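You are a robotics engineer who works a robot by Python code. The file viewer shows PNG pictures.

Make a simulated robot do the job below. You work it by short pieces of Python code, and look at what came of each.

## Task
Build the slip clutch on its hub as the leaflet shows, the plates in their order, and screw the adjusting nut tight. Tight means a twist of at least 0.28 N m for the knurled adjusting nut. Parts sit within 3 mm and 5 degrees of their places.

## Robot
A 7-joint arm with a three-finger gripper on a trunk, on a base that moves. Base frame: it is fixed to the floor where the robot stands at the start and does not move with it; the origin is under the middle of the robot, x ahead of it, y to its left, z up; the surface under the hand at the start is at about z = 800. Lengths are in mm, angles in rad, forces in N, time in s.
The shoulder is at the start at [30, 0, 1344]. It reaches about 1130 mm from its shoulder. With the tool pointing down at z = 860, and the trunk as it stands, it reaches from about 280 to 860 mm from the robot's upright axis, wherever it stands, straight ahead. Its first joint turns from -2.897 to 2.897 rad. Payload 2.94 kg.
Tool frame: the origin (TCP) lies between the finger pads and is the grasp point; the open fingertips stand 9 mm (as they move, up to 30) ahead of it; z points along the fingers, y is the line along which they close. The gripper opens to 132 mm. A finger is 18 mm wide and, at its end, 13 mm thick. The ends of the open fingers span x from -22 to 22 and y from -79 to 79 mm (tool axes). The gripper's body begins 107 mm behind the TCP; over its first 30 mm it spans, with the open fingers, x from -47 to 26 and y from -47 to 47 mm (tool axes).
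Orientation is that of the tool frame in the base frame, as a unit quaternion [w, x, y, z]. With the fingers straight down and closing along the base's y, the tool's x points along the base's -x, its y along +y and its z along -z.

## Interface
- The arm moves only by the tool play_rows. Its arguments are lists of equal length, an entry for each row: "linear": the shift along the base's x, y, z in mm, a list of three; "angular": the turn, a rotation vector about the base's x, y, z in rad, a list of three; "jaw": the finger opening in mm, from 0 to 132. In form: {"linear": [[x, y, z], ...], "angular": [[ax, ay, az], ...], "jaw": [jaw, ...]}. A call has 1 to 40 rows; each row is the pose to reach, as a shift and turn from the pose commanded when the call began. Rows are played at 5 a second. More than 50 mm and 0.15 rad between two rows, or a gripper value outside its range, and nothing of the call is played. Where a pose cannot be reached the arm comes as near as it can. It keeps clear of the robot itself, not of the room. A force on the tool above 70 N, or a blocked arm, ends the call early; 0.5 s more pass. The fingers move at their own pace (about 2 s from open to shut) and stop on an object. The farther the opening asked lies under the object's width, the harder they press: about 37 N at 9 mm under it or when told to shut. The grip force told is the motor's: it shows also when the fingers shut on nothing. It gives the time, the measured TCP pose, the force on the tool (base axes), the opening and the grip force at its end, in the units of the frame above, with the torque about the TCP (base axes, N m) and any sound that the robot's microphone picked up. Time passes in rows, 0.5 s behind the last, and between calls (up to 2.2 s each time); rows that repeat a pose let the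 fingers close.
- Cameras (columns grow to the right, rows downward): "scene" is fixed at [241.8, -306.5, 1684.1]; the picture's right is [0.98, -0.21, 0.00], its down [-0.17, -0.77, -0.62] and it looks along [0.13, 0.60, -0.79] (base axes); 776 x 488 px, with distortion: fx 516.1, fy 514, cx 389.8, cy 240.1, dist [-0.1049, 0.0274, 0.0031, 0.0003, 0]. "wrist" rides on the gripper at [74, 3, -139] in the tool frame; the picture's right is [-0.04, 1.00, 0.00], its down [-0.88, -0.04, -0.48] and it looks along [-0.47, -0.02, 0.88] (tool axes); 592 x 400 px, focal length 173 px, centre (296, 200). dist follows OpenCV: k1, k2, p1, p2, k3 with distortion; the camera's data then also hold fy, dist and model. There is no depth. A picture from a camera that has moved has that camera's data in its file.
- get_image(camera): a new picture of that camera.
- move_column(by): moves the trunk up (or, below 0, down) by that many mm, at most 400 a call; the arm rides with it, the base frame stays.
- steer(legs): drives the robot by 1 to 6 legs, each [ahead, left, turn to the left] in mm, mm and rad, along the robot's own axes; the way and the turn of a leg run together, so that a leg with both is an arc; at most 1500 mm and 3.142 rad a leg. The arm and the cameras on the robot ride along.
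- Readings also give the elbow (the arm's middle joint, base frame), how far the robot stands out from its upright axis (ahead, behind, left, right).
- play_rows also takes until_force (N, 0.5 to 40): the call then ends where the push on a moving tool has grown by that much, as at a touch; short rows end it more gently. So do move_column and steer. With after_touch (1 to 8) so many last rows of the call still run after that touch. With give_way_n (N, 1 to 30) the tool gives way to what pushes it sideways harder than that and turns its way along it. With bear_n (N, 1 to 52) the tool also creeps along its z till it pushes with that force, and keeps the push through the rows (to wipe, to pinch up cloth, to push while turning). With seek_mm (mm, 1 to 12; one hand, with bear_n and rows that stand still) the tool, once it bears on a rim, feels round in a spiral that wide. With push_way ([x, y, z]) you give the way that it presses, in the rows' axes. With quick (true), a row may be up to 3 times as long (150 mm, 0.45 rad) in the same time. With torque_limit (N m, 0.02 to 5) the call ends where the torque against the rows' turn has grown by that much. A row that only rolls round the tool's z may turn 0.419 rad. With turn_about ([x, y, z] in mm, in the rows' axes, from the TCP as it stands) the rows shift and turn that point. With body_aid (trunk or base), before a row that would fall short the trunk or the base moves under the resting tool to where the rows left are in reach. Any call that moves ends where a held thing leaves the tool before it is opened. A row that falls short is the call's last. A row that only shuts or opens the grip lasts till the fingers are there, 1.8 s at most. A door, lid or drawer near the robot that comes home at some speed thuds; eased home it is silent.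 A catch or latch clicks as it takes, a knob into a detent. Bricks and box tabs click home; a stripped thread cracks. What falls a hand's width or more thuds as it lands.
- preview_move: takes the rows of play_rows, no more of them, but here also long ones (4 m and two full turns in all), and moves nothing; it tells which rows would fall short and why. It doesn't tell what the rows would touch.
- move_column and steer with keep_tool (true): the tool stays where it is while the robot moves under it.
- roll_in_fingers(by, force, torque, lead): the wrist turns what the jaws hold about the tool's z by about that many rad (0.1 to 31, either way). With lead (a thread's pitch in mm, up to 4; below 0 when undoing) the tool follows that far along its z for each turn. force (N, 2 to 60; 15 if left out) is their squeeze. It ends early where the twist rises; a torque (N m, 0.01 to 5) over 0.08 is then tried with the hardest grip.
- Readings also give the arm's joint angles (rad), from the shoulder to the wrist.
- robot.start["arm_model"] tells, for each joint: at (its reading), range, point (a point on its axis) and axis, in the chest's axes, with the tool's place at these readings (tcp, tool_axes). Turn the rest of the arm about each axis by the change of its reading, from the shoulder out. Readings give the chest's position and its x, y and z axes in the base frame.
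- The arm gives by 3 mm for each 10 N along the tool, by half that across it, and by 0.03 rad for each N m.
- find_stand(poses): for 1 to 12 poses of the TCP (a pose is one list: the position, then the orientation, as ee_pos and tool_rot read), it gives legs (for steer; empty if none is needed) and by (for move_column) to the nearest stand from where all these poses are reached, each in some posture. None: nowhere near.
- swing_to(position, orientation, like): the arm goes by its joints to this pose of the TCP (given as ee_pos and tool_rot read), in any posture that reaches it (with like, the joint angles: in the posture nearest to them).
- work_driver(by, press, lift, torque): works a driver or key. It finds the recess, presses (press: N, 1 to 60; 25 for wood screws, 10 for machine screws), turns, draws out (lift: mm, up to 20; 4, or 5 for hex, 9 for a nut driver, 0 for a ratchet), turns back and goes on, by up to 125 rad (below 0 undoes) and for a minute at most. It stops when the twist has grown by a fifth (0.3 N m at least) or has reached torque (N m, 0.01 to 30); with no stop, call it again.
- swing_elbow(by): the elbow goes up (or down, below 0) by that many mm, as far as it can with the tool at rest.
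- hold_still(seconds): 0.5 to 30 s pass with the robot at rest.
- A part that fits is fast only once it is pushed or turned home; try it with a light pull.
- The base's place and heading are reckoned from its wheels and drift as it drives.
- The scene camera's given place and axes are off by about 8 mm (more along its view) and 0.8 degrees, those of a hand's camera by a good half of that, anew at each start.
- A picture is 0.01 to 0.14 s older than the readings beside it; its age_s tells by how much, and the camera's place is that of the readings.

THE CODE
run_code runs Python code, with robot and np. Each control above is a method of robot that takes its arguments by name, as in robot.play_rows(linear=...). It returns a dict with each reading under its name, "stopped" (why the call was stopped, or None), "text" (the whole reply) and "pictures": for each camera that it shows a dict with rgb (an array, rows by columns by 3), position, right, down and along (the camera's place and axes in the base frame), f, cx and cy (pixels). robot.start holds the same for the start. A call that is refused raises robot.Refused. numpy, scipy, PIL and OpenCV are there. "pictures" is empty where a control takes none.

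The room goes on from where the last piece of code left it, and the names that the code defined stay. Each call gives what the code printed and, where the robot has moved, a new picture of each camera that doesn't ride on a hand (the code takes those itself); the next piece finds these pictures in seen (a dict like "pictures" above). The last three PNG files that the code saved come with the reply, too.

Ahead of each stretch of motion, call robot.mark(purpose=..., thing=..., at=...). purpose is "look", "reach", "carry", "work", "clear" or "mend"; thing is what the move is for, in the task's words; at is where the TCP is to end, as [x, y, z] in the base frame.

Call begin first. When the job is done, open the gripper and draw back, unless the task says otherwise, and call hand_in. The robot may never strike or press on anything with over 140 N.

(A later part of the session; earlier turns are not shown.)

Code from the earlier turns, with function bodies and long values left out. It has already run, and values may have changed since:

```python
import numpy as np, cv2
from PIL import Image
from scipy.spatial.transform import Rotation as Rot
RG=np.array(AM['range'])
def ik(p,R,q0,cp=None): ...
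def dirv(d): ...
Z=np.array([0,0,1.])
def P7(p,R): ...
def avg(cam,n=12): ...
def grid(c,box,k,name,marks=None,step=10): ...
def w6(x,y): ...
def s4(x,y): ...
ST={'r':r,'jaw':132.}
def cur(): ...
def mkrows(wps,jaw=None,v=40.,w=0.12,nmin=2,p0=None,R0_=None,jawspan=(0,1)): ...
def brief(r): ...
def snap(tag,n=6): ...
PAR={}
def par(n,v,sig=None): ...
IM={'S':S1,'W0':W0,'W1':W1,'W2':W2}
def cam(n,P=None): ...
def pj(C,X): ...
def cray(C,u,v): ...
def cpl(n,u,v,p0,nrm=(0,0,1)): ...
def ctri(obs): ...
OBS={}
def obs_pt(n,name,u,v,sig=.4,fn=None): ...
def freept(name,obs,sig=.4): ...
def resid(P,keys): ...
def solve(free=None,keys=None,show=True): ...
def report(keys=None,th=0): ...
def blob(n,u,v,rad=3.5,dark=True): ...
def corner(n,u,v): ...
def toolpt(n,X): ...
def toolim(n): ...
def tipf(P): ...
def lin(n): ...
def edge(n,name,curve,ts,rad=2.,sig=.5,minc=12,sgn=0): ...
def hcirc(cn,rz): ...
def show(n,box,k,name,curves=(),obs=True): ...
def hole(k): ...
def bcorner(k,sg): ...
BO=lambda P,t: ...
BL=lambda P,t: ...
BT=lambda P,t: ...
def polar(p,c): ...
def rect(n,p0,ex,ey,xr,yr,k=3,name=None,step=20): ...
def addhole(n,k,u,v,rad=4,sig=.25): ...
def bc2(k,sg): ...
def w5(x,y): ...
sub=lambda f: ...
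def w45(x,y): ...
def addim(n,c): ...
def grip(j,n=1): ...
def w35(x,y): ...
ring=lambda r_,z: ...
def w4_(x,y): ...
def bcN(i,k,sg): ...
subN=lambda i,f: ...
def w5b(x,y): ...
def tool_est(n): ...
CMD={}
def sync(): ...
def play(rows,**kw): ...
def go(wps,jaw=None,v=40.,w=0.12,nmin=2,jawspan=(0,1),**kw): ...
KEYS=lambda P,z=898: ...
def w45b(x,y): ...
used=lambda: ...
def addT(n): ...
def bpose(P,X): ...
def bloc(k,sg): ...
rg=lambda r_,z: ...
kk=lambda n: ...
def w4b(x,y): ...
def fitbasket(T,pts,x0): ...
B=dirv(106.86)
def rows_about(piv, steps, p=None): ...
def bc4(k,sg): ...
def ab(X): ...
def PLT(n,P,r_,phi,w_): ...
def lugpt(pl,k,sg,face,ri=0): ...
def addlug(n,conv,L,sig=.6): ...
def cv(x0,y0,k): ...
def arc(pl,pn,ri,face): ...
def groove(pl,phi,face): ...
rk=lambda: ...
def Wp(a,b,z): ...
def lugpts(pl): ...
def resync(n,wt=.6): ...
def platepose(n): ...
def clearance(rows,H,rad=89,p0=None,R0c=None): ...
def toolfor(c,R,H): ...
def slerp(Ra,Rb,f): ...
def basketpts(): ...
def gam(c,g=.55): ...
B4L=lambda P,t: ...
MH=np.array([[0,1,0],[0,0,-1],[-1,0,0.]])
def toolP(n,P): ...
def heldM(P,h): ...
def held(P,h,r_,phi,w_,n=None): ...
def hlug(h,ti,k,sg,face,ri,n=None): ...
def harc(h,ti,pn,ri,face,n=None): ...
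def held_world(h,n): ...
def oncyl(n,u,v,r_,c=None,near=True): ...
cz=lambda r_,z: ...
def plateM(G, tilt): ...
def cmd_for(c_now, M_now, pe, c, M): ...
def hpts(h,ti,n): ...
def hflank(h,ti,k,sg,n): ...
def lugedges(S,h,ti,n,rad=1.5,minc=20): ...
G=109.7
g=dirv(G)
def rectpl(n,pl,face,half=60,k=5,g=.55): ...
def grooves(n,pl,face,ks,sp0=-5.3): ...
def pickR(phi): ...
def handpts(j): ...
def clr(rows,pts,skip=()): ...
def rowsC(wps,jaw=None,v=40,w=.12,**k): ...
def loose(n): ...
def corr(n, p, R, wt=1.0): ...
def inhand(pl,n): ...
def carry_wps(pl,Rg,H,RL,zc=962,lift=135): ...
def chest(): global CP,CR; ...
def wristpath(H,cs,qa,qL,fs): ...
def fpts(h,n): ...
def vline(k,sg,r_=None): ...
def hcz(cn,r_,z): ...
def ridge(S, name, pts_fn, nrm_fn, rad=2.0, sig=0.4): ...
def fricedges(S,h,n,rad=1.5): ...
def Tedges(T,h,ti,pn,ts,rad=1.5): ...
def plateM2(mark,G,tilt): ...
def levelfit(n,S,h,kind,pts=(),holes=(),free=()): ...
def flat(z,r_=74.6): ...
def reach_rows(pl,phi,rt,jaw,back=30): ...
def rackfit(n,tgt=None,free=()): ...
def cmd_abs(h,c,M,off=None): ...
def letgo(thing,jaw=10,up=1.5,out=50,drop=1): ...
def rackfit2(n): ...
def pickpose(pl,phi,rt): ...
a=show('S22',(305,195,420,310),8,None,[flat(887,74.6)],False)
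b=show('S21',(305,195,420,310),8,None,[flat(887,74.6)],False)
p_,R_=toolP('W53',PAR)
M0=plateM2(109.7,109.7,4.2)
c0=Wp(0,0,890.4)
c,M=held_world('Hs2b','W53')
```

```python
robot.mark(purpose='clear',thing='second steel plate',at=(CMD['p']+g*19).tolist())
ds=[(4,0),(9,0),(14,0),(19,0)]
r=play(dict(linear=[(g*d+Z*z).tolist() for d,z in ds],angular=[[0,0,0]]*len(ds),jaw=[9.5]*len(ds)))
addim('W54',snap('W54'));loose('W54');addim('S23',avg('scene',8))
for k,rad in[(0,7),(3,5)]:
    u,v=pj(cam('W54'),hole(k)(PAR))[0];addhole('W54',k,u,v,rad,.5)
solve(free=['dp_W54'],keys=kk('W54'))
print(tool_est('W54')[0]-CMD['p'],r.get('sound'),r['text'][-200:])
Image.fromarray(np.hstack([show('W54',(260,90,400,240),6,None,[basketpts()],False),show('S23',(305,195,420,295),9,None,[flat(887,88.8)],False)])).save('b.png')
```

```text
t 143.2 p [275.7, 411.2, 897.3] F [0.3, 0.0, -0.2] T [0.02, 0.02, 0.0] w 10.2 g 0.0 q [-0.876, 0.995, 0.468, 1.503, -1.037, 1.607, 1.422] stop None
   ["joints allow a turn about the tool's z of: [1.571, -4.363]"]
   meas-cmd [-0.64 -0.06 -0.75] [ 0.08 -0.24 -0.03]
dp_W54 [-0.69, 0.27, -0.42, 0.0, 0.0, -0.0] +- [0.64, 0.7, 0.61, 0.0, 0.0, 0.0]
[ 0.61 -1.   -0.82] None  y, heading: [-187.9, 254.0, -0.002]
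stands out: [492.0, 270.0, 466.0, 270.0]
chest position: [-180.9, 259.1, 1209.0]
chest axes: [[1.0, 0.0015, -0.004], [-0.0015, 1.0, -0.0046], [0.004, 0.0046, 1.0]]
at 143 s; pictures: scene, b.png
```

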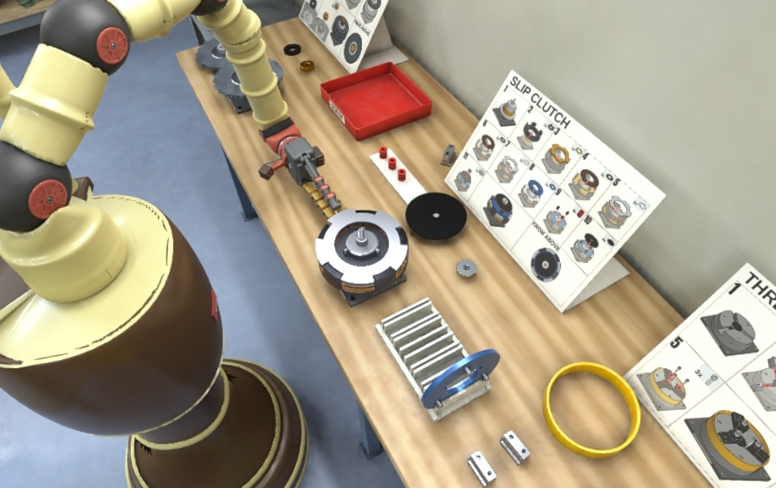

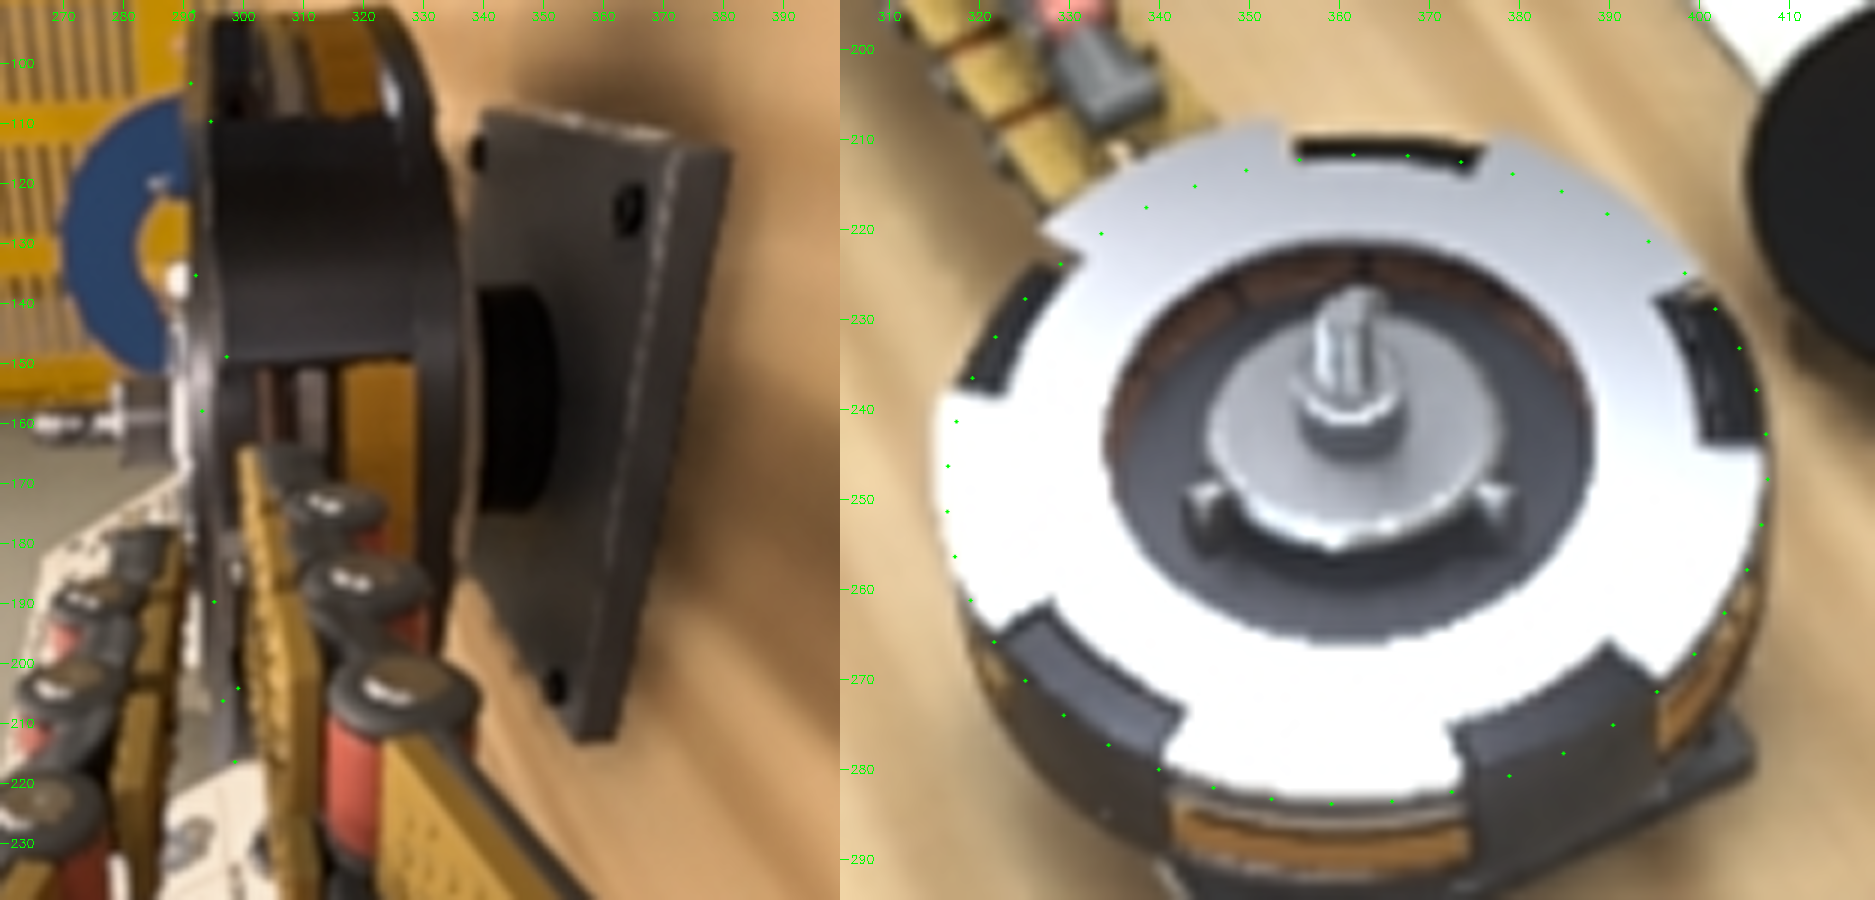

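```python
pe,Re=tool_est('W54');rt=(pe[:2]-PAR['hub'])@g[:2]-29.5;print('tips r',rt,'z',pe[2])
d=87.6-rt
robot.mark(purpose='mend',thing='second steel plate',at=(CMD['p']+g*d+Z*11).tolist())
ds=[(1.5,5),(0.5,10.5),(-2.5,11),(-2.5+(d+2.5)*.5,11),(d,11)]
r=play(dict(linear=[(g*d_+Z*z).tolist() for d_,z in ds],angular=[[0,0,0]]*len(ds),jaw=[9.5]*len(ds)),until_force=6)
addim('W55',snap('W55'));loose('W55');addim('S24',avg('scene',8))
Image.fromarray(np.hstack([show('W55',(260,90,400,240),6,None,[basketpts()],False),show('S24',(305,195,420,295),9,None,[flat(887,88.8)],False)])).save('b.png')
```

```text
tips r 94.48612179129435 z 897.2277915103523
t 144.6 p [278.3, 405.2, 909.2] F [-0.3, 0.0, -0.6] T [0.06, 0.0, -0.01] w 10.2 g 0.4 q [-0.866, 0.963, 0.473, 1.527, -1.047, 1.606, 1.422] stop None
   ["joints allow a turn about the tool's z of: [1.571, -4.363]"]
   meas-cmd [-0.36  0.42  0.15] [ 0.1  -0.32  0.05]
at 145 s; pictures: scene, b.png
```

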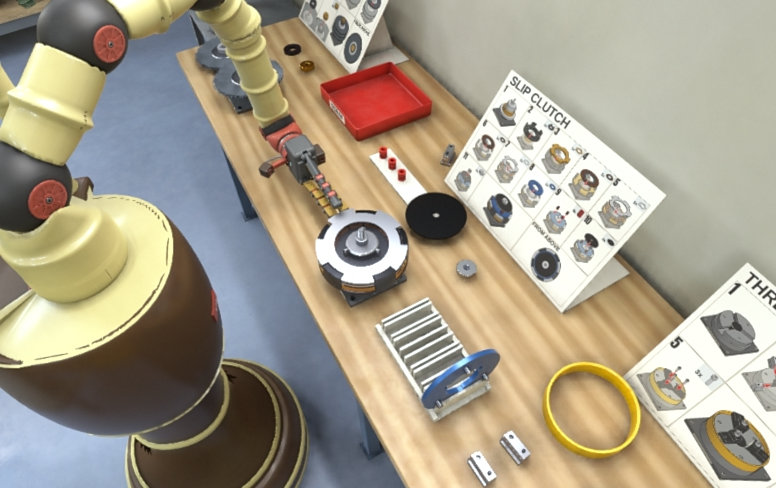

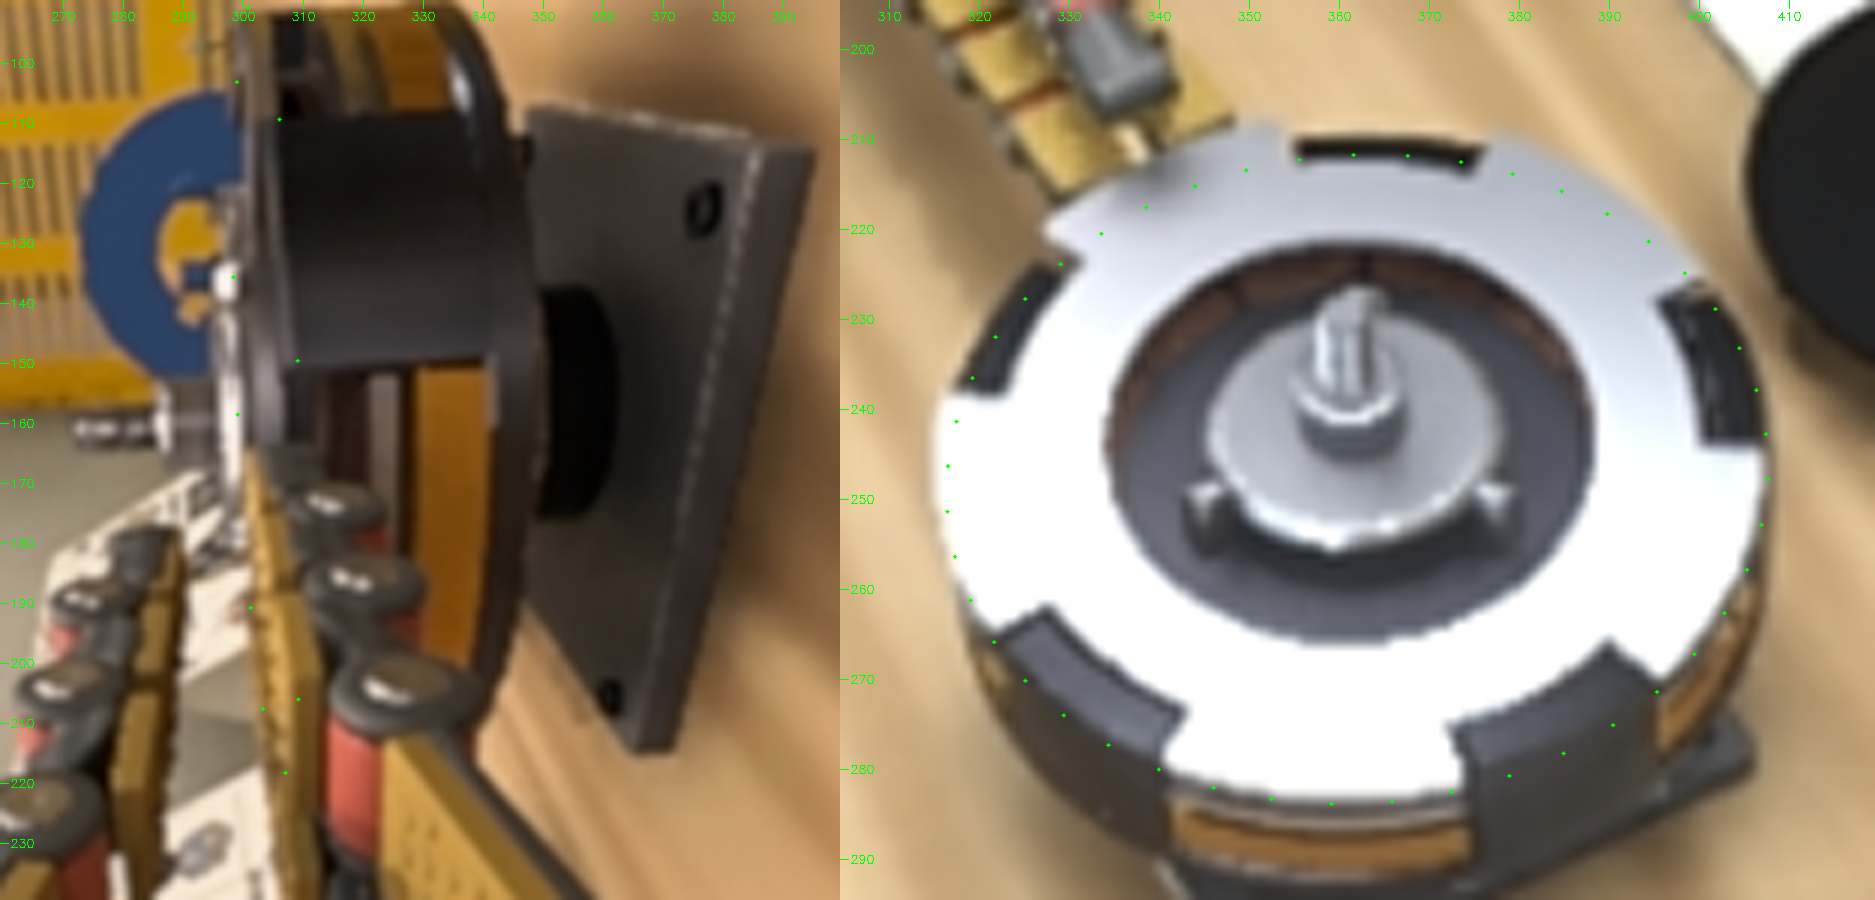

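```python
for k,rad in[(0,7),(3,5)]:
    u,v=pj(cam('W55'),hole(k)(PAR))[0];addhole('W55',k,u,v,rad,.5)
solve(free=['dp_W55'],keys=kk('W55'));pe,Re=tool_est('W55');print('TCP r',(pe[:2]-PAR['hub'])@g[:2],pe)
for S in('S23','S24'):
    for it in range(3):
        lugedges(S,'Hs2b',1,'W53',1.5,12)
        solve(free=['Hs2b'],keys=kk(S),show=False)
    c,M=held_world('Hs2b','W53');print('toward hand',(c[:2]-PAR['hub'])@g[:2],'sideways',(c[:2]-PAR['hub'])@dirv(G+90)[:2])
```

```text
dp_W55 [-0.25, 0.17, -0.14, 0.0, 0.0, -0.0] +- [0.62, 0.69, 0.61, 0.0, 0.0, 0.0]
TCP r 118.53694901534816 [278.63 405.07 908.52]
centre rel hub [  0.19   3.03 890.77] mark az 109.77 up a,b (deg) [-0.08 -4.79]
toward hand 3.0174904364301733 sideways -0.34117960086507515
centre rel hub [  0.17   2.83 890.74] mark az 109.82 up a,b (deg) [-0.21 -4.7 ]
toward hand 2.8154290505661796 sideways -0.30828472002806895
at 145 s; pictures: none, as the robot has not moved
```

```python
robot.mark(purpose='mend',thing='second steel plate',at=(CMD['p']-g*3.6).tolist())
ds=[(-1.8,0),(-3.6,0)]
r=play(dict(linear=[(g*d_+Z*z).tolist() for d_,z in ds],angular=[[0,0,0]]*len(ds),jaw=[9.5]*len(ds)),until_force=6)
addim('W56',snap('W56'));loose('W56');addim('S25',avg('scene',8))
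Image.fromarray(np.hstack([show('W56',(260,90,400,240),6,None,[basketpts()],False),show('S25',(305,195,420,295),9,None,[flat(887,88.8)],False)])).save('b.png')
```

```text
t 145.3 p [280.6, 402.2, 908.7] F [0.2, -0.2, -0.3] T [-0.03, -0.03, -0.02] w 10.2 g 0.0 q [-0.859, 0.962, 0.475, 1.531, -1.054, 1.604, 1.424] stop None
   ["joints allow a turn about the tool's z of: [1.571, -4.363]"]
   meas-cmd [ 0.73  0.81 -0.35] [ 0.1  -0.32  0.05]
at 145 s; pictures: scene, b.png
```

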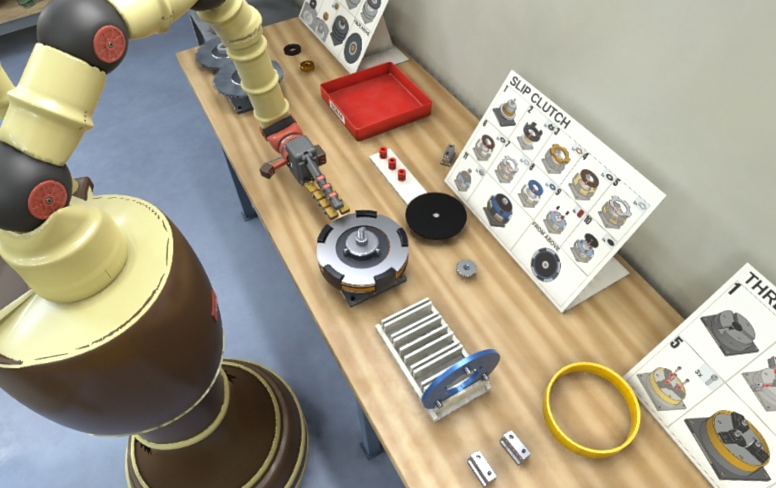

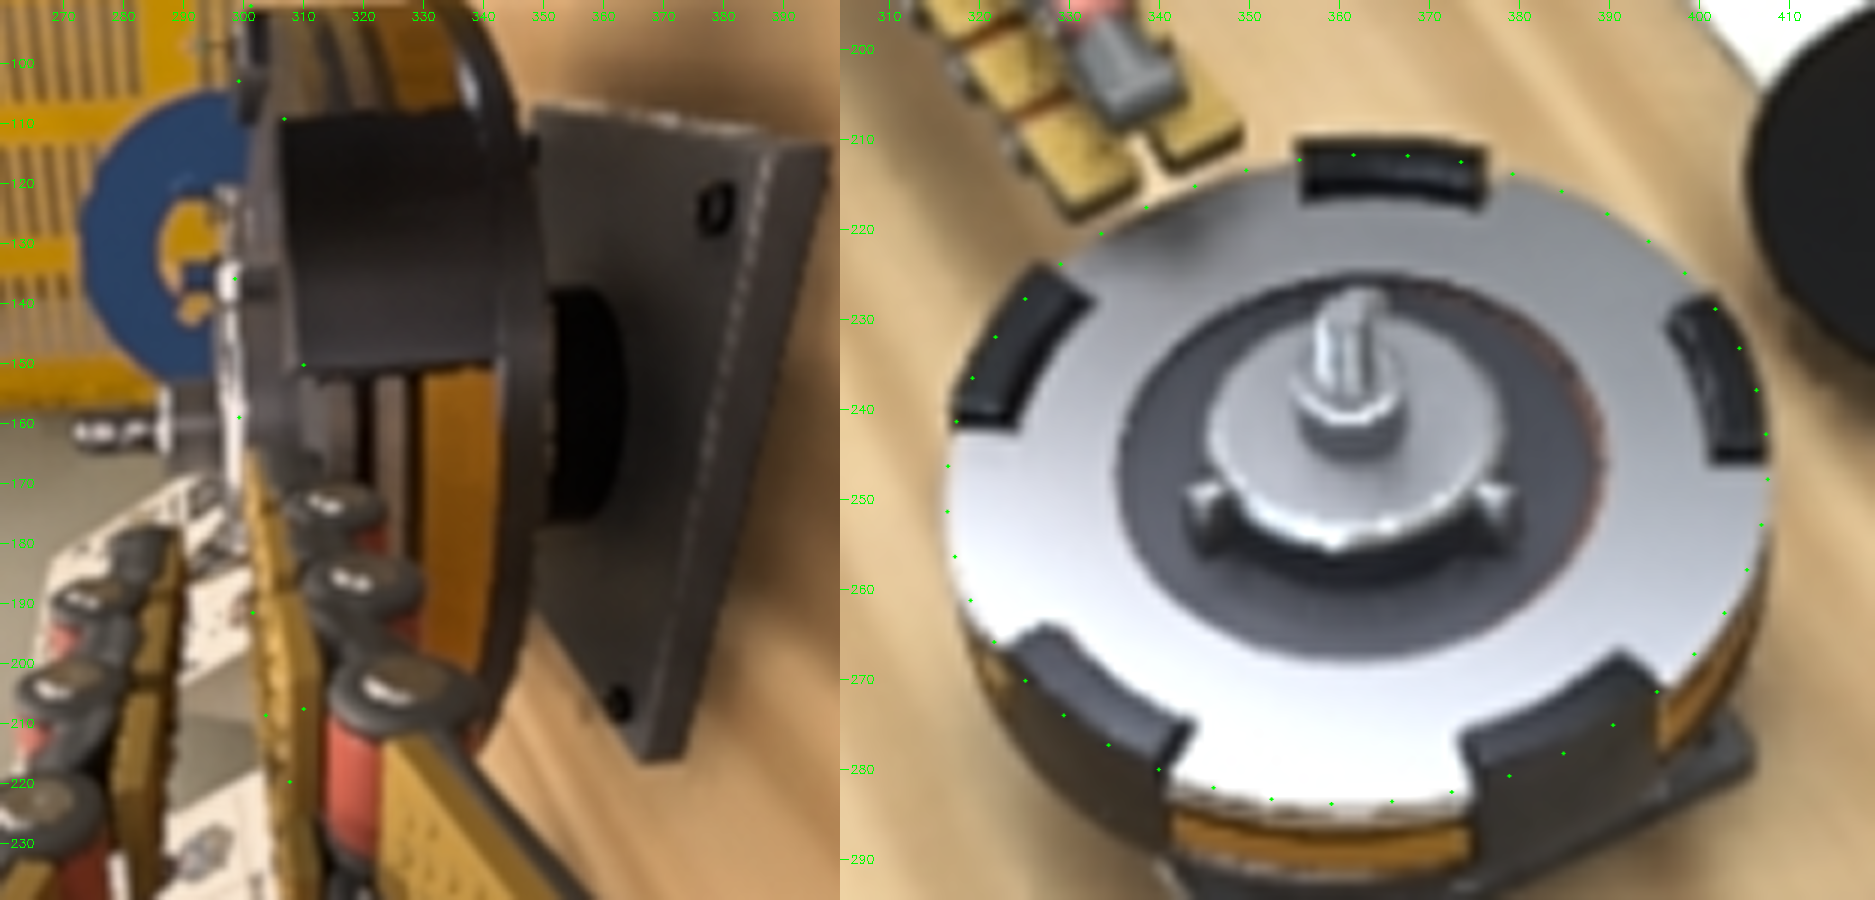

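```python
print(PAR['bl'],PAR['blr'],[k for k in OBS if k[1].startswith('bl')][-12:])
for n in IM:
    if n[0]=='W' and int(n[1:])>=20:
        C=cam(n);print(n,np.round(ab(C['p'])[0]),end='; ')
Image.fromarray(np.hstack([show('S25',(410,335,510,425),9,None,[],False)])).save('a.png')
```

```text
[  13.89 -322.31  882.04   -0.04   -0.04   -0.02] [74.21 31.5  55.  ] [('W19', 'blm'), ('W19', 'blo'), ('W34', 'blm'), ('W34', 'blo'), ('W35', 'blm'), ('W35', 'blo'), ('W42', 'blm'), ('W43', 'blm'), ('W48', 'blm'), ('W48', 'blo'), ('W49', 'blm'), ('W49', 'blo')]
W20 [ -57. -214. 1114.]; W21 [ -66.  -22. 1253.]; W22 [-84. 218. 969.]; W23 [-83. 218. 914.]; W24 [-84. 216. 898.]; W25 [-83. 215. 898.]; W26 [-87. 276. 903.]; W27 [-170. -146. 1078.]; W28 [-155. -143. 1049.]; W29 [-154. -145. 1049.]; W30 [-84. 223. 967.]; W31 [-82. 220. 916.]; W32 [-85. 222. 898.]; W33 [-88. 273. 902.]; W34 [ -55. -250. 1162.]; W35 [ -60. -248. 1132.]; W36 [ -59. -247. 1133.]; W37 [-87. 239. 916.]; W38 [-86. 240. 905.]; W39 [-86. 234. 908.]; W40 [-85. 235. 900.]; W41 [-86. 284. 908.]; W42 [-170. -181. 1077.]; W43 [-153. -180. 1047.]; W44 [-154. -180. 1048.]; W45 [-84. 220. 924.]; W46 [-83. 220. 907.]; W47 [-85. 265. 914.]; W48 [ -57. -287. 1160.]; W49 [ -58. -286. 1131.]; W50 [ -58. -284. 1131.]; W51 [-85. 234. 922.]; W52 [-86. 234. 909.]; W53 [-85. 242. 903.]; W54 [-86. 260. 902.]; W55 [-86. 255. 914.]; W56 [-85. 251. 914.];
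at 145 s; pictures: a.png
```

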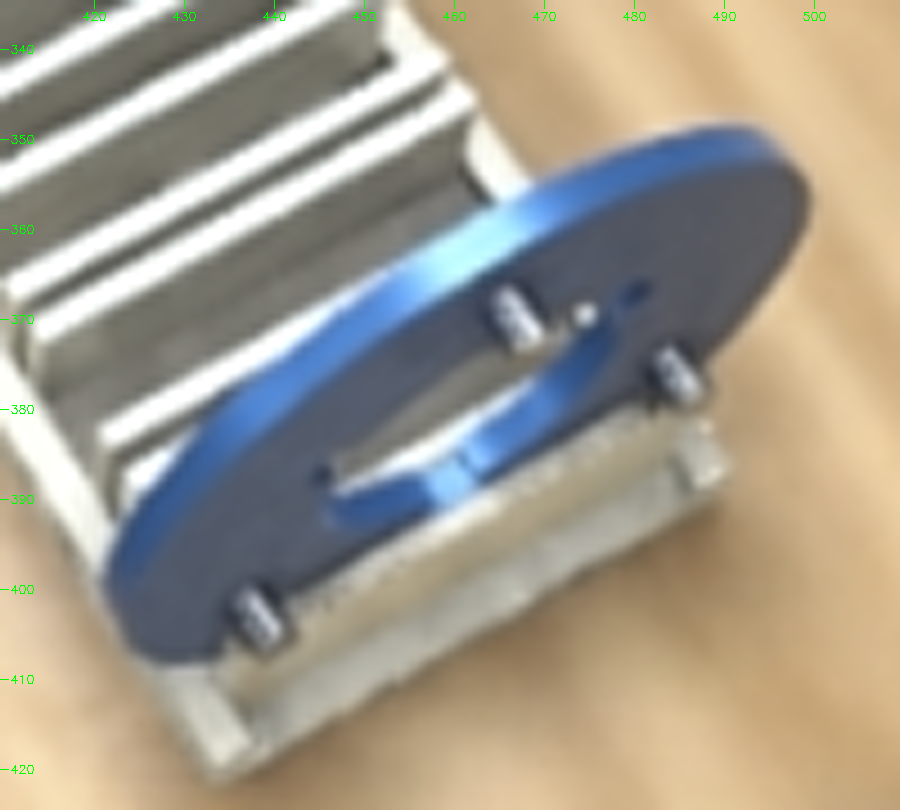

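```python
ims=[rectpl(n,'bl',f,half=80,k=4) for n,f in[('S25',-1),('W56',1),('W43',1),('W42',1),('W35',1),('W48',1)]]
Image.fromarray(np.vstack([np.hstack(ims[:3]),np.hstack(ims[3:])])).save('a.png')
for L in(0,6,8):
  for u,v in[(466.7,369.7),(438.3,403.3),(484.5,376.2)]:
    X=ab(cpl('S25',u,v,Wp(0,PAR['bl'][1]-4-L,0),B))[0]-PAR['bl'][:3];print(L,np.round([np.hypot(X[0],X[2]),np.degrees(np.arctan2(-X[0],X[2]))],1),end=' | ')
  print()
```

```text
0 [41.6 -5.1] | 0 [ 60.5 135.6] | 0 [  65.1 -127.3] | 
6 [60.6  2.8] | 6 [ 52.6 114.7] | 6 [  47.6 -112.7] | 
8 [67.2  4.5] | 8 [ 51.9 106.6] | 8 [  42.8 -105.2] |
at 145 s; pictures: a.png
```

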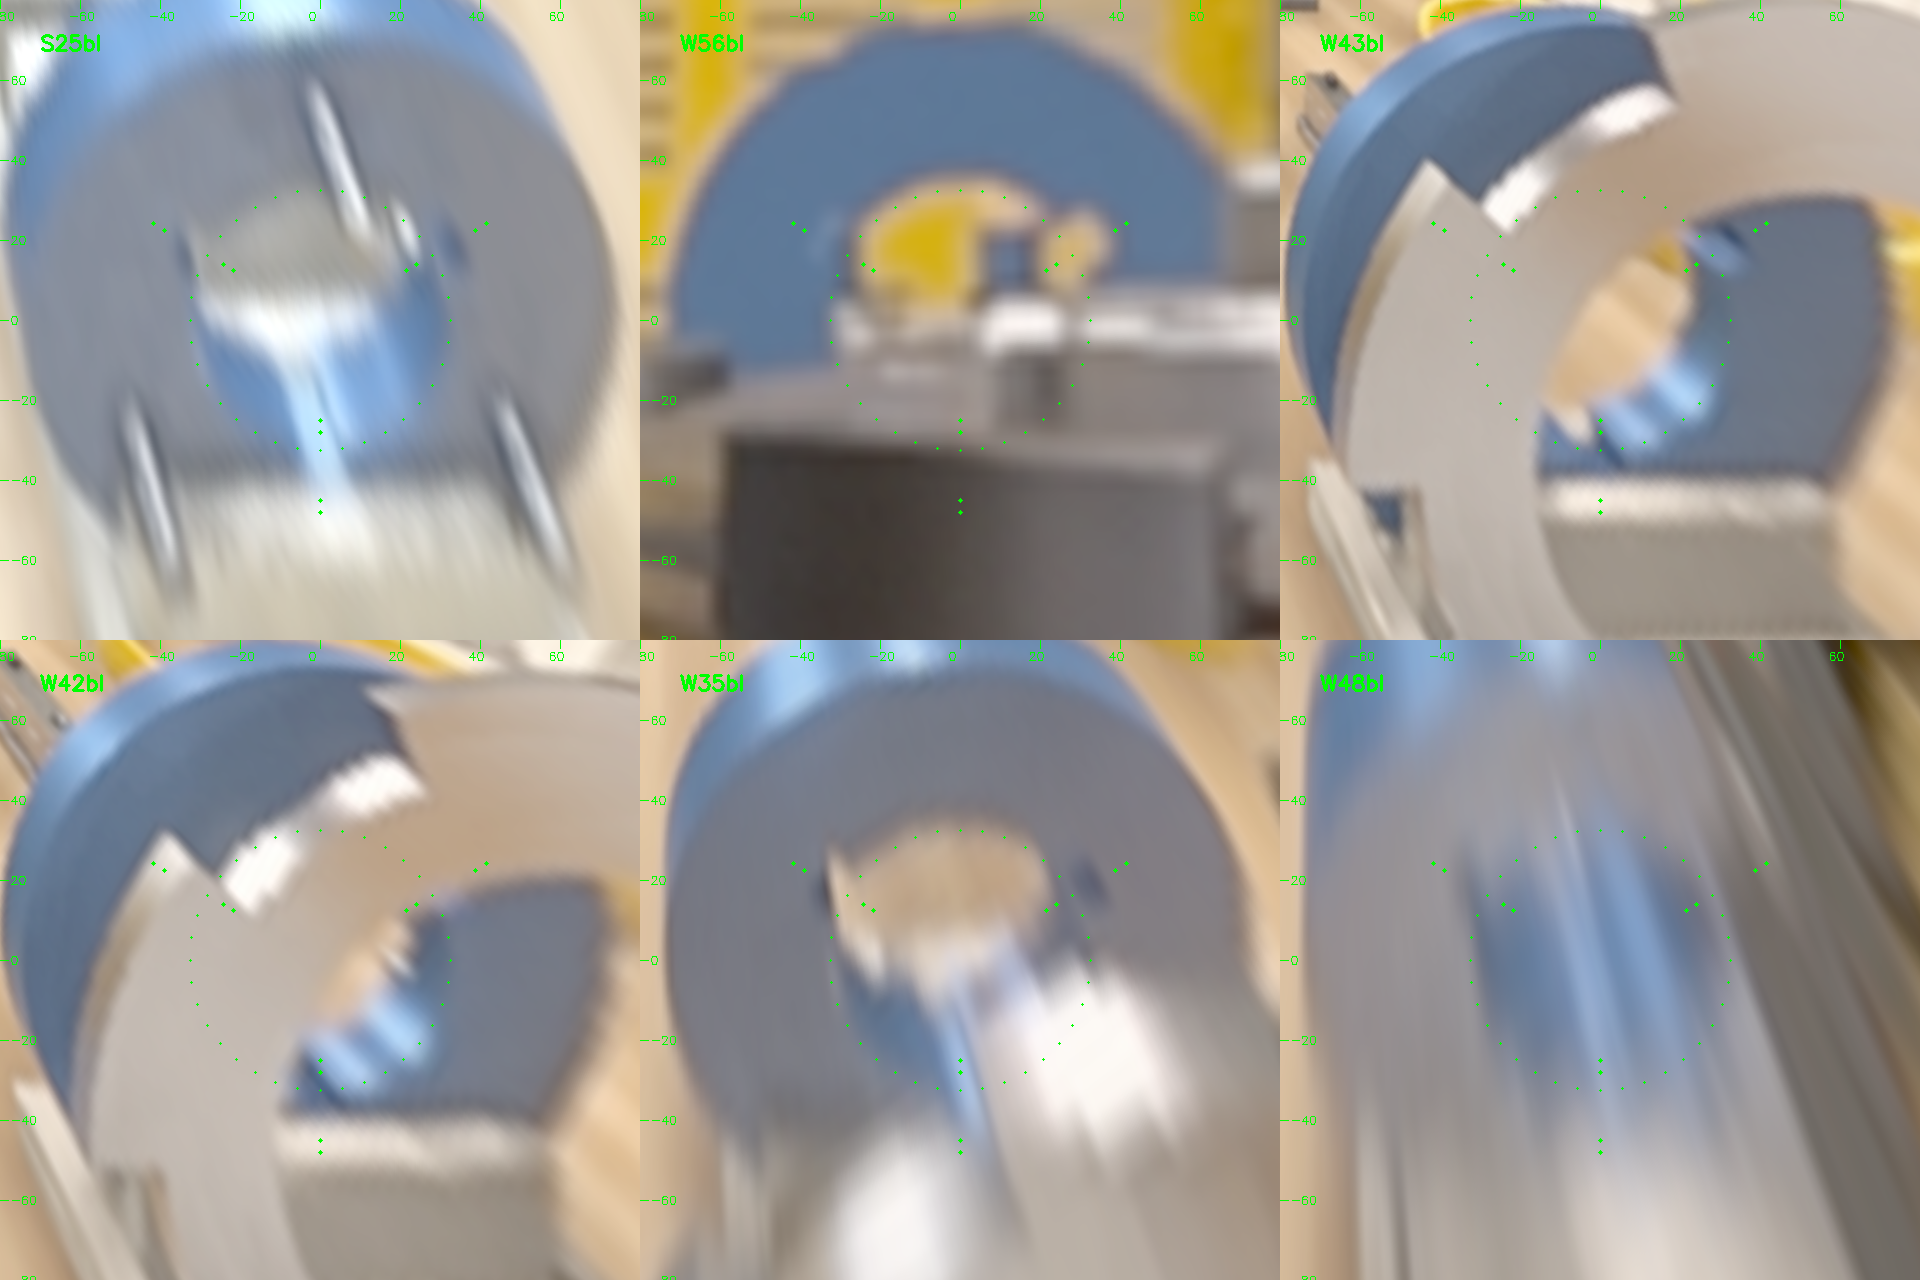

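```python
def reach_bl(phi,rt,jaw,back=45):
    pg,Rg=pickpose('bl',phi,rt);pre=pg-Rg[:,2]*back;R0c=CMD['R'];a,b,z=ab(pre)[0]
    wps=[(CMD['p']+g*12+Z*8,R0c),(Wp(-8,138,950),slerp(R0c,Rg,.1)),(Wp(a*.25,55,1015),slerp(R0c,Rg,.4)),(Wp(a*.7,b*.5,1035),slerp(R0c,Rg,.8)),(pre-Rg[:,2]*14+B*14,Rg),(pre,Rg)]
    rows=rowsC(wps,jaw,v=44,w=.125);print(len(rows['jaw']),clr(rows,handpts(max(jaw,ST['jaw']))));pv=robot.preview_move(**rows);print(pv['text'])
    return rows,pg,Rg
rows,pg,Rg=reach_bl(-27.2,72,30);print(pg,ab(pg),Rg)
print(robot.find_stand(poses=[list(pg)+list(Rot.from_matrix(Rg).as_quat()[[3,0,1,2]])]))
```

```text
16 [0, 13, 30, 43, 54, 59, 47, 45, 52, 79, 98, 112, 74, 43, 25, 20]
every row is in reach
[457.05  -1.08 946.08] [[  46.9 -322.1  946.1]] [[-0.85 -0.29 -0.44]
 [-0.26  0.96 -0.13]
 [ 0.46  0.   -0.89]]
{'stopped': None, 'text': 'legs: [[75.0, 0.0, 0.0]]\nby: 0.0', 'legs': [[75.0, 0.0, 0.0]], 'by': 0.0, 'pictures': {}}
at 145 s; pictures: scene
```

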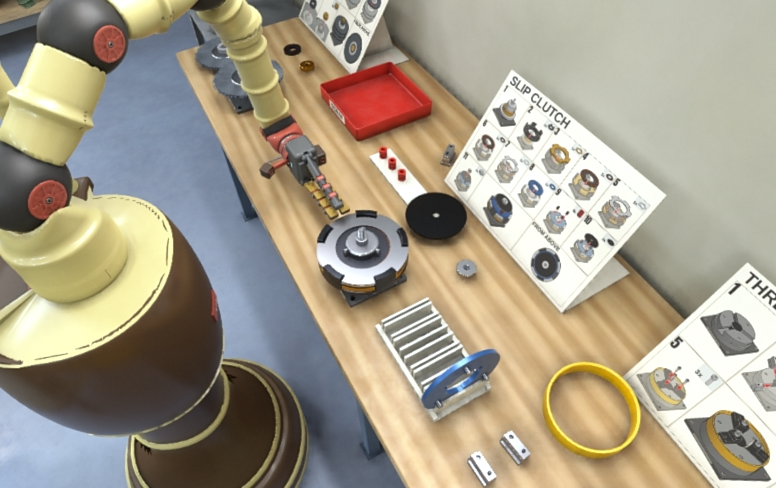

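```python
q=np.array(ST['r']['joints'] if 'joints' in ST['r'] else [ -0.859, 0.962, 0.475, 1.531, -1.054, 1.604, 1.424]);print([k for k in ST['r']]);print(RG)
def simq(rows,q):
    out=[]
    for l,a in zip(rows['linear'],rows['angular']):
        q,e=ik(CMD['p']+l,Rot.from_rotvec(a).as_matrix()@CMD['R'],q);out.append(np.r_[q,e])
    return np.array(out)
chest()
c_,M_=platepose('bl');H=(Rg.T@(c_-pg),Rg.T@M_);print(H[0],Rot.from_matrix(H[1]@MH.T).as_rotvec(degrees=True))
Mt=plateM2(136.86,109.7,7.5);RL=Mt@H[1].T;print(RL)
wl=[(pg,Rg),(pg+Z*20,Rg)]
for phi,dz in[(-15,55),(-5,90)]:
    R_=pickR(phi);wl.append((toolfor(c_+Z*dz,R_,H),R_))
for f,fb,z in[(.14,.9,1000),(.45,.62,1005),(.75,.27,990),(1,0,962)]:
    R_=slerp(pickR(0),RL,f);wl.append((toolfor(Wp(PAR['bl'][0]*fb,PAR['bl'][1]*fb,z),R_,H),R_))
rr=dict(linear=rows['linear']+[(p-CMD['p']).tolist() for p,R in wl],angular=rows['angular']+[Rot.from_matrix(R@CMD['R'].T).as_rotvec().tolist() for p,R in wl],jaw=rows['jaw']+[30]*len(wl))
print(robot.preview_move(**rr)['text']);print(np.round(simq(rr,q),2))
```

```text
['stopped', 'text', 'clock', 'ee_pos', 'tool_rot', 'contact_force', 'wrist_torque', 'gripper_width', 'grip_force', 'joint angles', 'elbow', "joints allow a turn about the tool's z of", 'trunk travel left (down, up)', 'robot x, y, heading', 'stands out', 'chest position', 'chest axes', 'pictures']
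[[-2.86  2.86]
 [-1.47  2.06]
 [-0.45  1.66]
 [ 0.03  2.57]
 [-2.86  2.86]
 [-2.01  2.01]
 [-3.    3.  ]]
[ 0.   -0.04 72.  ] [  0.04 -27.16   0.03]
[[-0.94 -0.04  0.33]
 [-0.34  0.12 -0.93]
 [ 0.   -0.99 -0.13]]
every row is in reach
[[-0.87  0.96  0.46  1.52 -1.04  1.61  1.4   0.  ]
 [-0.88  0.87  0.45  1.57 -0.99  1.55  1.33  0.  ]
 [-0.85  0.77  0.43  1.63 -0.94  1.48  1.24  0.  ]
 [-0.79  0.67  0.41  1.69 -0.92  1.4   1.15  0.  ]
 [-0.71  0.59  0.38  1.73 -0.89  1.32  1.03  0.  ]
 [-0.61  0.53  0.36  1.75 -0.86  1.25  0.9   0.  ]
 [-0.51  0.5   0.33  1.76 -0.81  1.18  0.76  0.  ]
 [-0.39  0.48  0.3   1.75 -0.75  1.12  0.59  0.  ]
 [-0.27  0.48  0.27  1.73 -0.67  1.09  0.4   0.  ]
 [-0.14  0.51  0.24  1.67 -0.57  1.09  0.2   0.  ]
 [-0.03  0.57  0.2   1.58 -0.47  1.13 -0.    0.  ]
 [ 0.07  0.66  0.16  1.47 -0.39  1.19 -0.16  0.  ]
 [ 0.14  0.78  0.11  1.33 -0.33  1.28 -0.29  0.  ]
 [ 0.22  0.91  0.07  1.17 -0.28  1.38 -0.41  0.  ]
 [ 0.27  1.    0.04  1.06 -0.24  1.46 -0.48  0.  ]
 [ 0.28  1.02  0.04  1.05 -0.25  1.44 -0.49  0.  ]
 [ 0.3   1.01  0.08  1.11 -0.26  1.35 -0.48  0.  ]
 [ 0.3   0.99  0.07  1.12 -0.26  1.37 -0.49  0.  ]
 [ 0.35  0.77  0.12  1.33 -0.17  1.14 -0.56  0.  ]
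 [ 0.41  0.61  0.14  1.48 -0.06  0.98 -0.66  0.  ]
 [ 0.31  0.38  0.21  1.72 -0.24  0.73 -0.44  0.  ]
 [-0.08  0.12  0.54  1.84 -1.02  0.75  0.58  0.  ]
 [-0.53  0.28  0.7   1.76 -1.2   1.19  1.16  0.  ]
 [-0.77  0.64  0.72  1.52 -1.12  1.55  1.34  0.  ]]
at 145 s; pictures: scene
```

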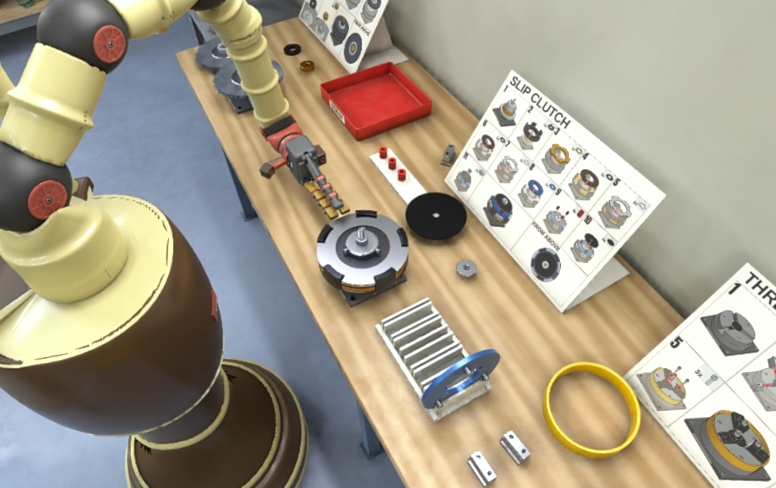

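```python
robot.mark(purpose='reach',thing='blue pressure plate',at=pg.tolist())
r=play(rows)
addim('W57',snap('W57'));loose('W57');addim('S26',avg('scene',8))
a=show('W57',(150,40,450,260),5,None,[arc('bl','blr',0,1),arc('bl','blr',0,-1),PAR['caph'][None]],False)
Image.fromarray(a).save('a.png');Image.fromarray(cv2.resize(IM['W57']['rgb'],None,fx=2,fy=2,interpolation=cv2.INTER_CUBIC)).save('b.png')
```

```text
t 149.5 p [476.6, 2.3, 984.5] F [-0.4, -0.2, 0.0] T [0.01, -0.03, -0.01] w 33.1 g 0.0 q [0.283, 0.969, 0.082, 1.073, -0.248, 1.428, -0.482] stop None
   ["joints allow a turn about the tool's z of: [3.491, -2.443]"]
   meas-cmd [-0.13 -2.59 -1.61] [ 0.14  0.28 -0.47]
at 149 s; pictures: scene, a.png, b.png
```

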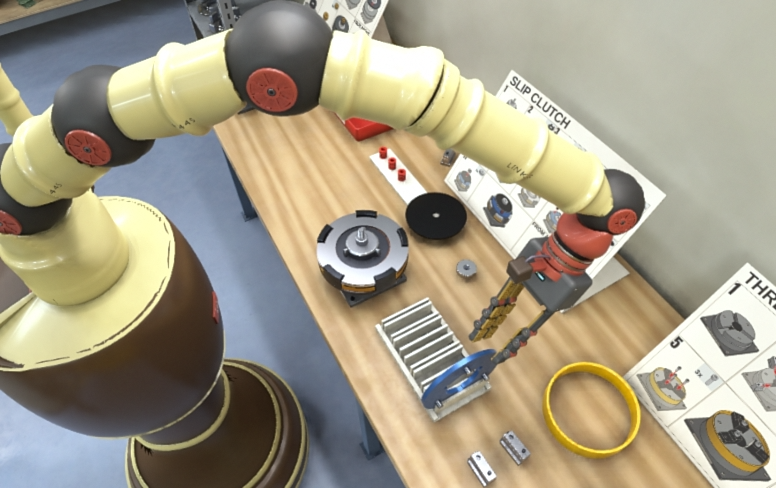

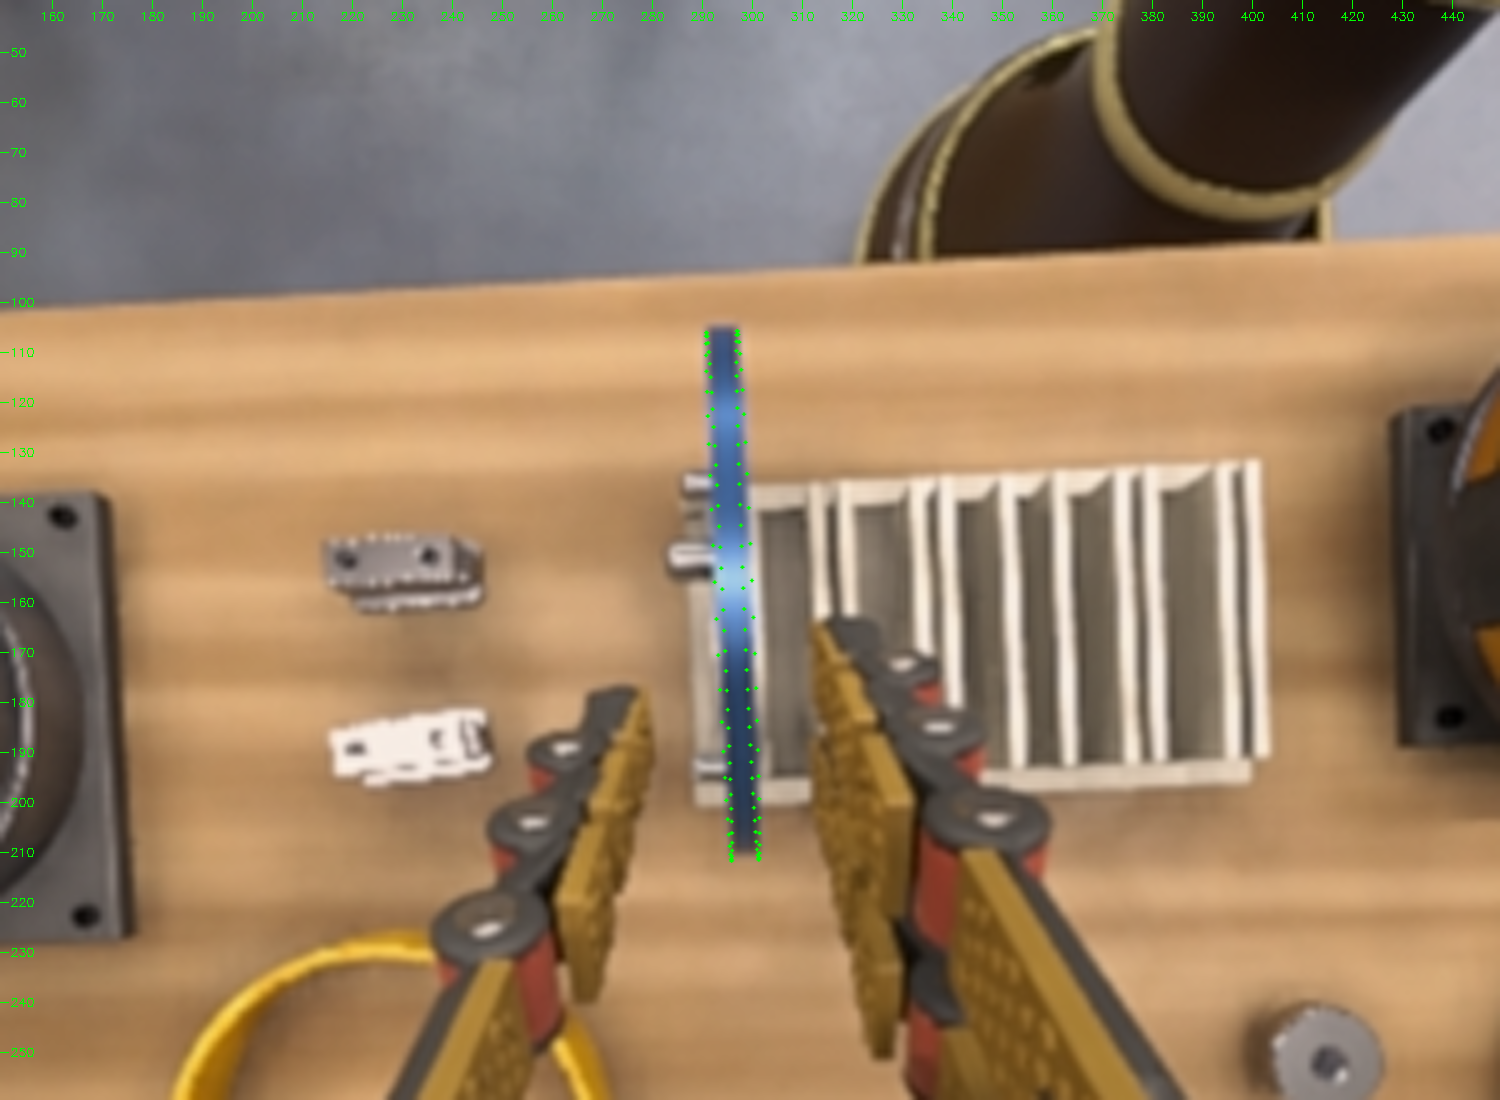

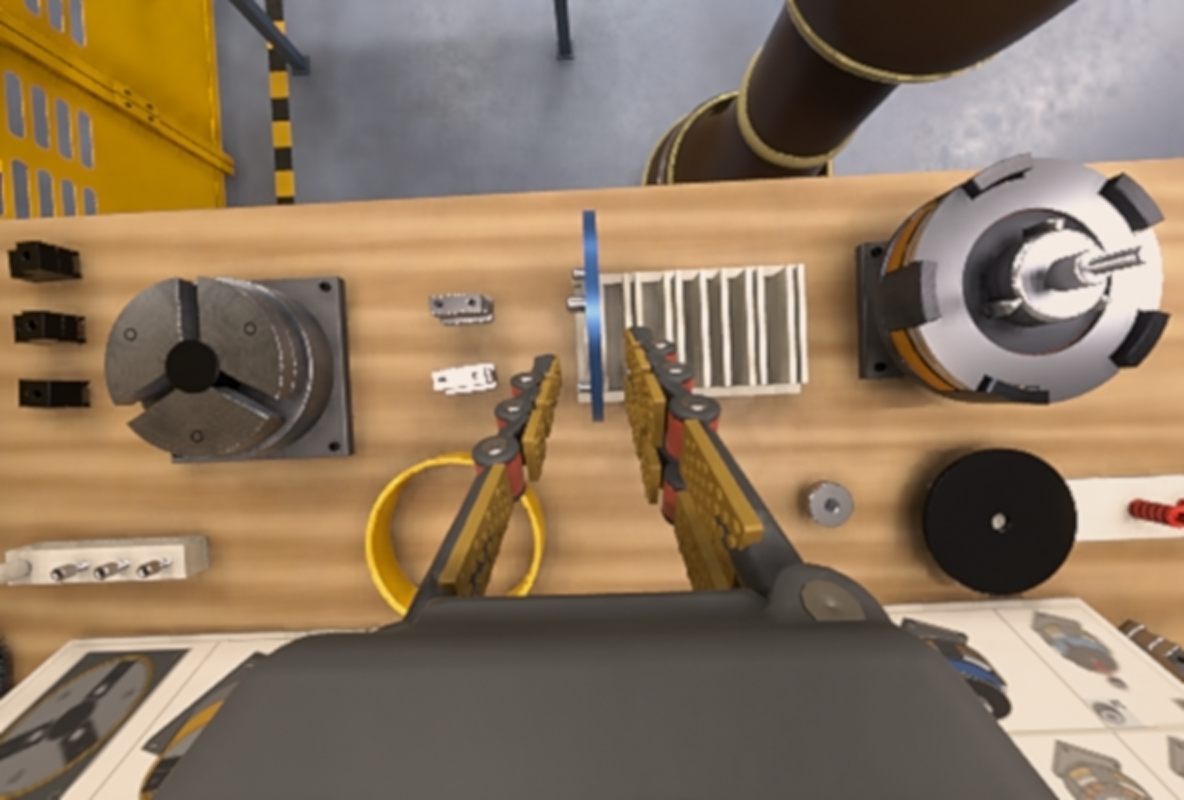

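```python
n='W57'
par('pin',[54.,10.,4.],[3,3,1])
def pinpt(k,f): return lambda P:PLT('bl',P,P['pin'][0],120*k,-(4+f*P['pin'][1]))
for k in range(4):
    u,v=pj(cam(n),hole(k)(PAR))[0];print(k,u,v)
for k in(1,2):
    u,v=pj(cam(n),hole(k)(PAR))[0];addhole(n,k,u,v,4,.3)
u,v=pj(cam(n),PAR['caph'])[0];print(u,v)
for it in range(2):
    edge(n,'blm',arc('bl','blr',0,-1),np.r_[-85:60:7],minc=15,rad=1.5);edge(n,'blp',arc('bl','blr',0,1),np.r_[-85:60:7],minc=15,rad=1.5)
    solve(free=['dp_'+n],keys=kk(n),show=it==1)
report(kk(n))
a=show(n,(275,95,315,220),8,None,[np.vstack([pinpt(k,f)(PAR) for k in range(3) for f in(0,1)])],False)
b=show('S26',(415,340,505,415),13,None,[np.vstack([pinpt(k,f)(PAR) for k in range(3) for f in(0,1)])],False)
Image.fromarray(np.hstack([a[:975],b])).save('a.png')
pe,Re=tool_est(n);print('true-cmd',pe-CMD['p'],Rot.from_matrix(Re@CMD['R'].T).as_rotvec(degrees=True))
```

```text
0 496.455631720258 123.18781574626244
1 438.1408497210201 126.05880335846149
2 439.79523337571004 183.67341048591695
3 497.74200827078005 181.04823078113344
499.1199229307838 260.7912345651333
dp_W57 [0.76, 0.17, 0.6, -0.0, -0.0, -0.0] +- [0.58, 0.39, 0.63, 0.0, 0.0, 0.0]
[(('W57', 'h2'), 2, 0.23), (('W57', 'h3'), 2, 0.27), (('W57', 'blm'), 19, 0.28), (('W57', 'blp'), 19, 0.29)]
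true-cmd [-0.79 -2.08 -1.72] [ 0.15  0.24 -0.49]
at 149 s; pictures: a.png
```

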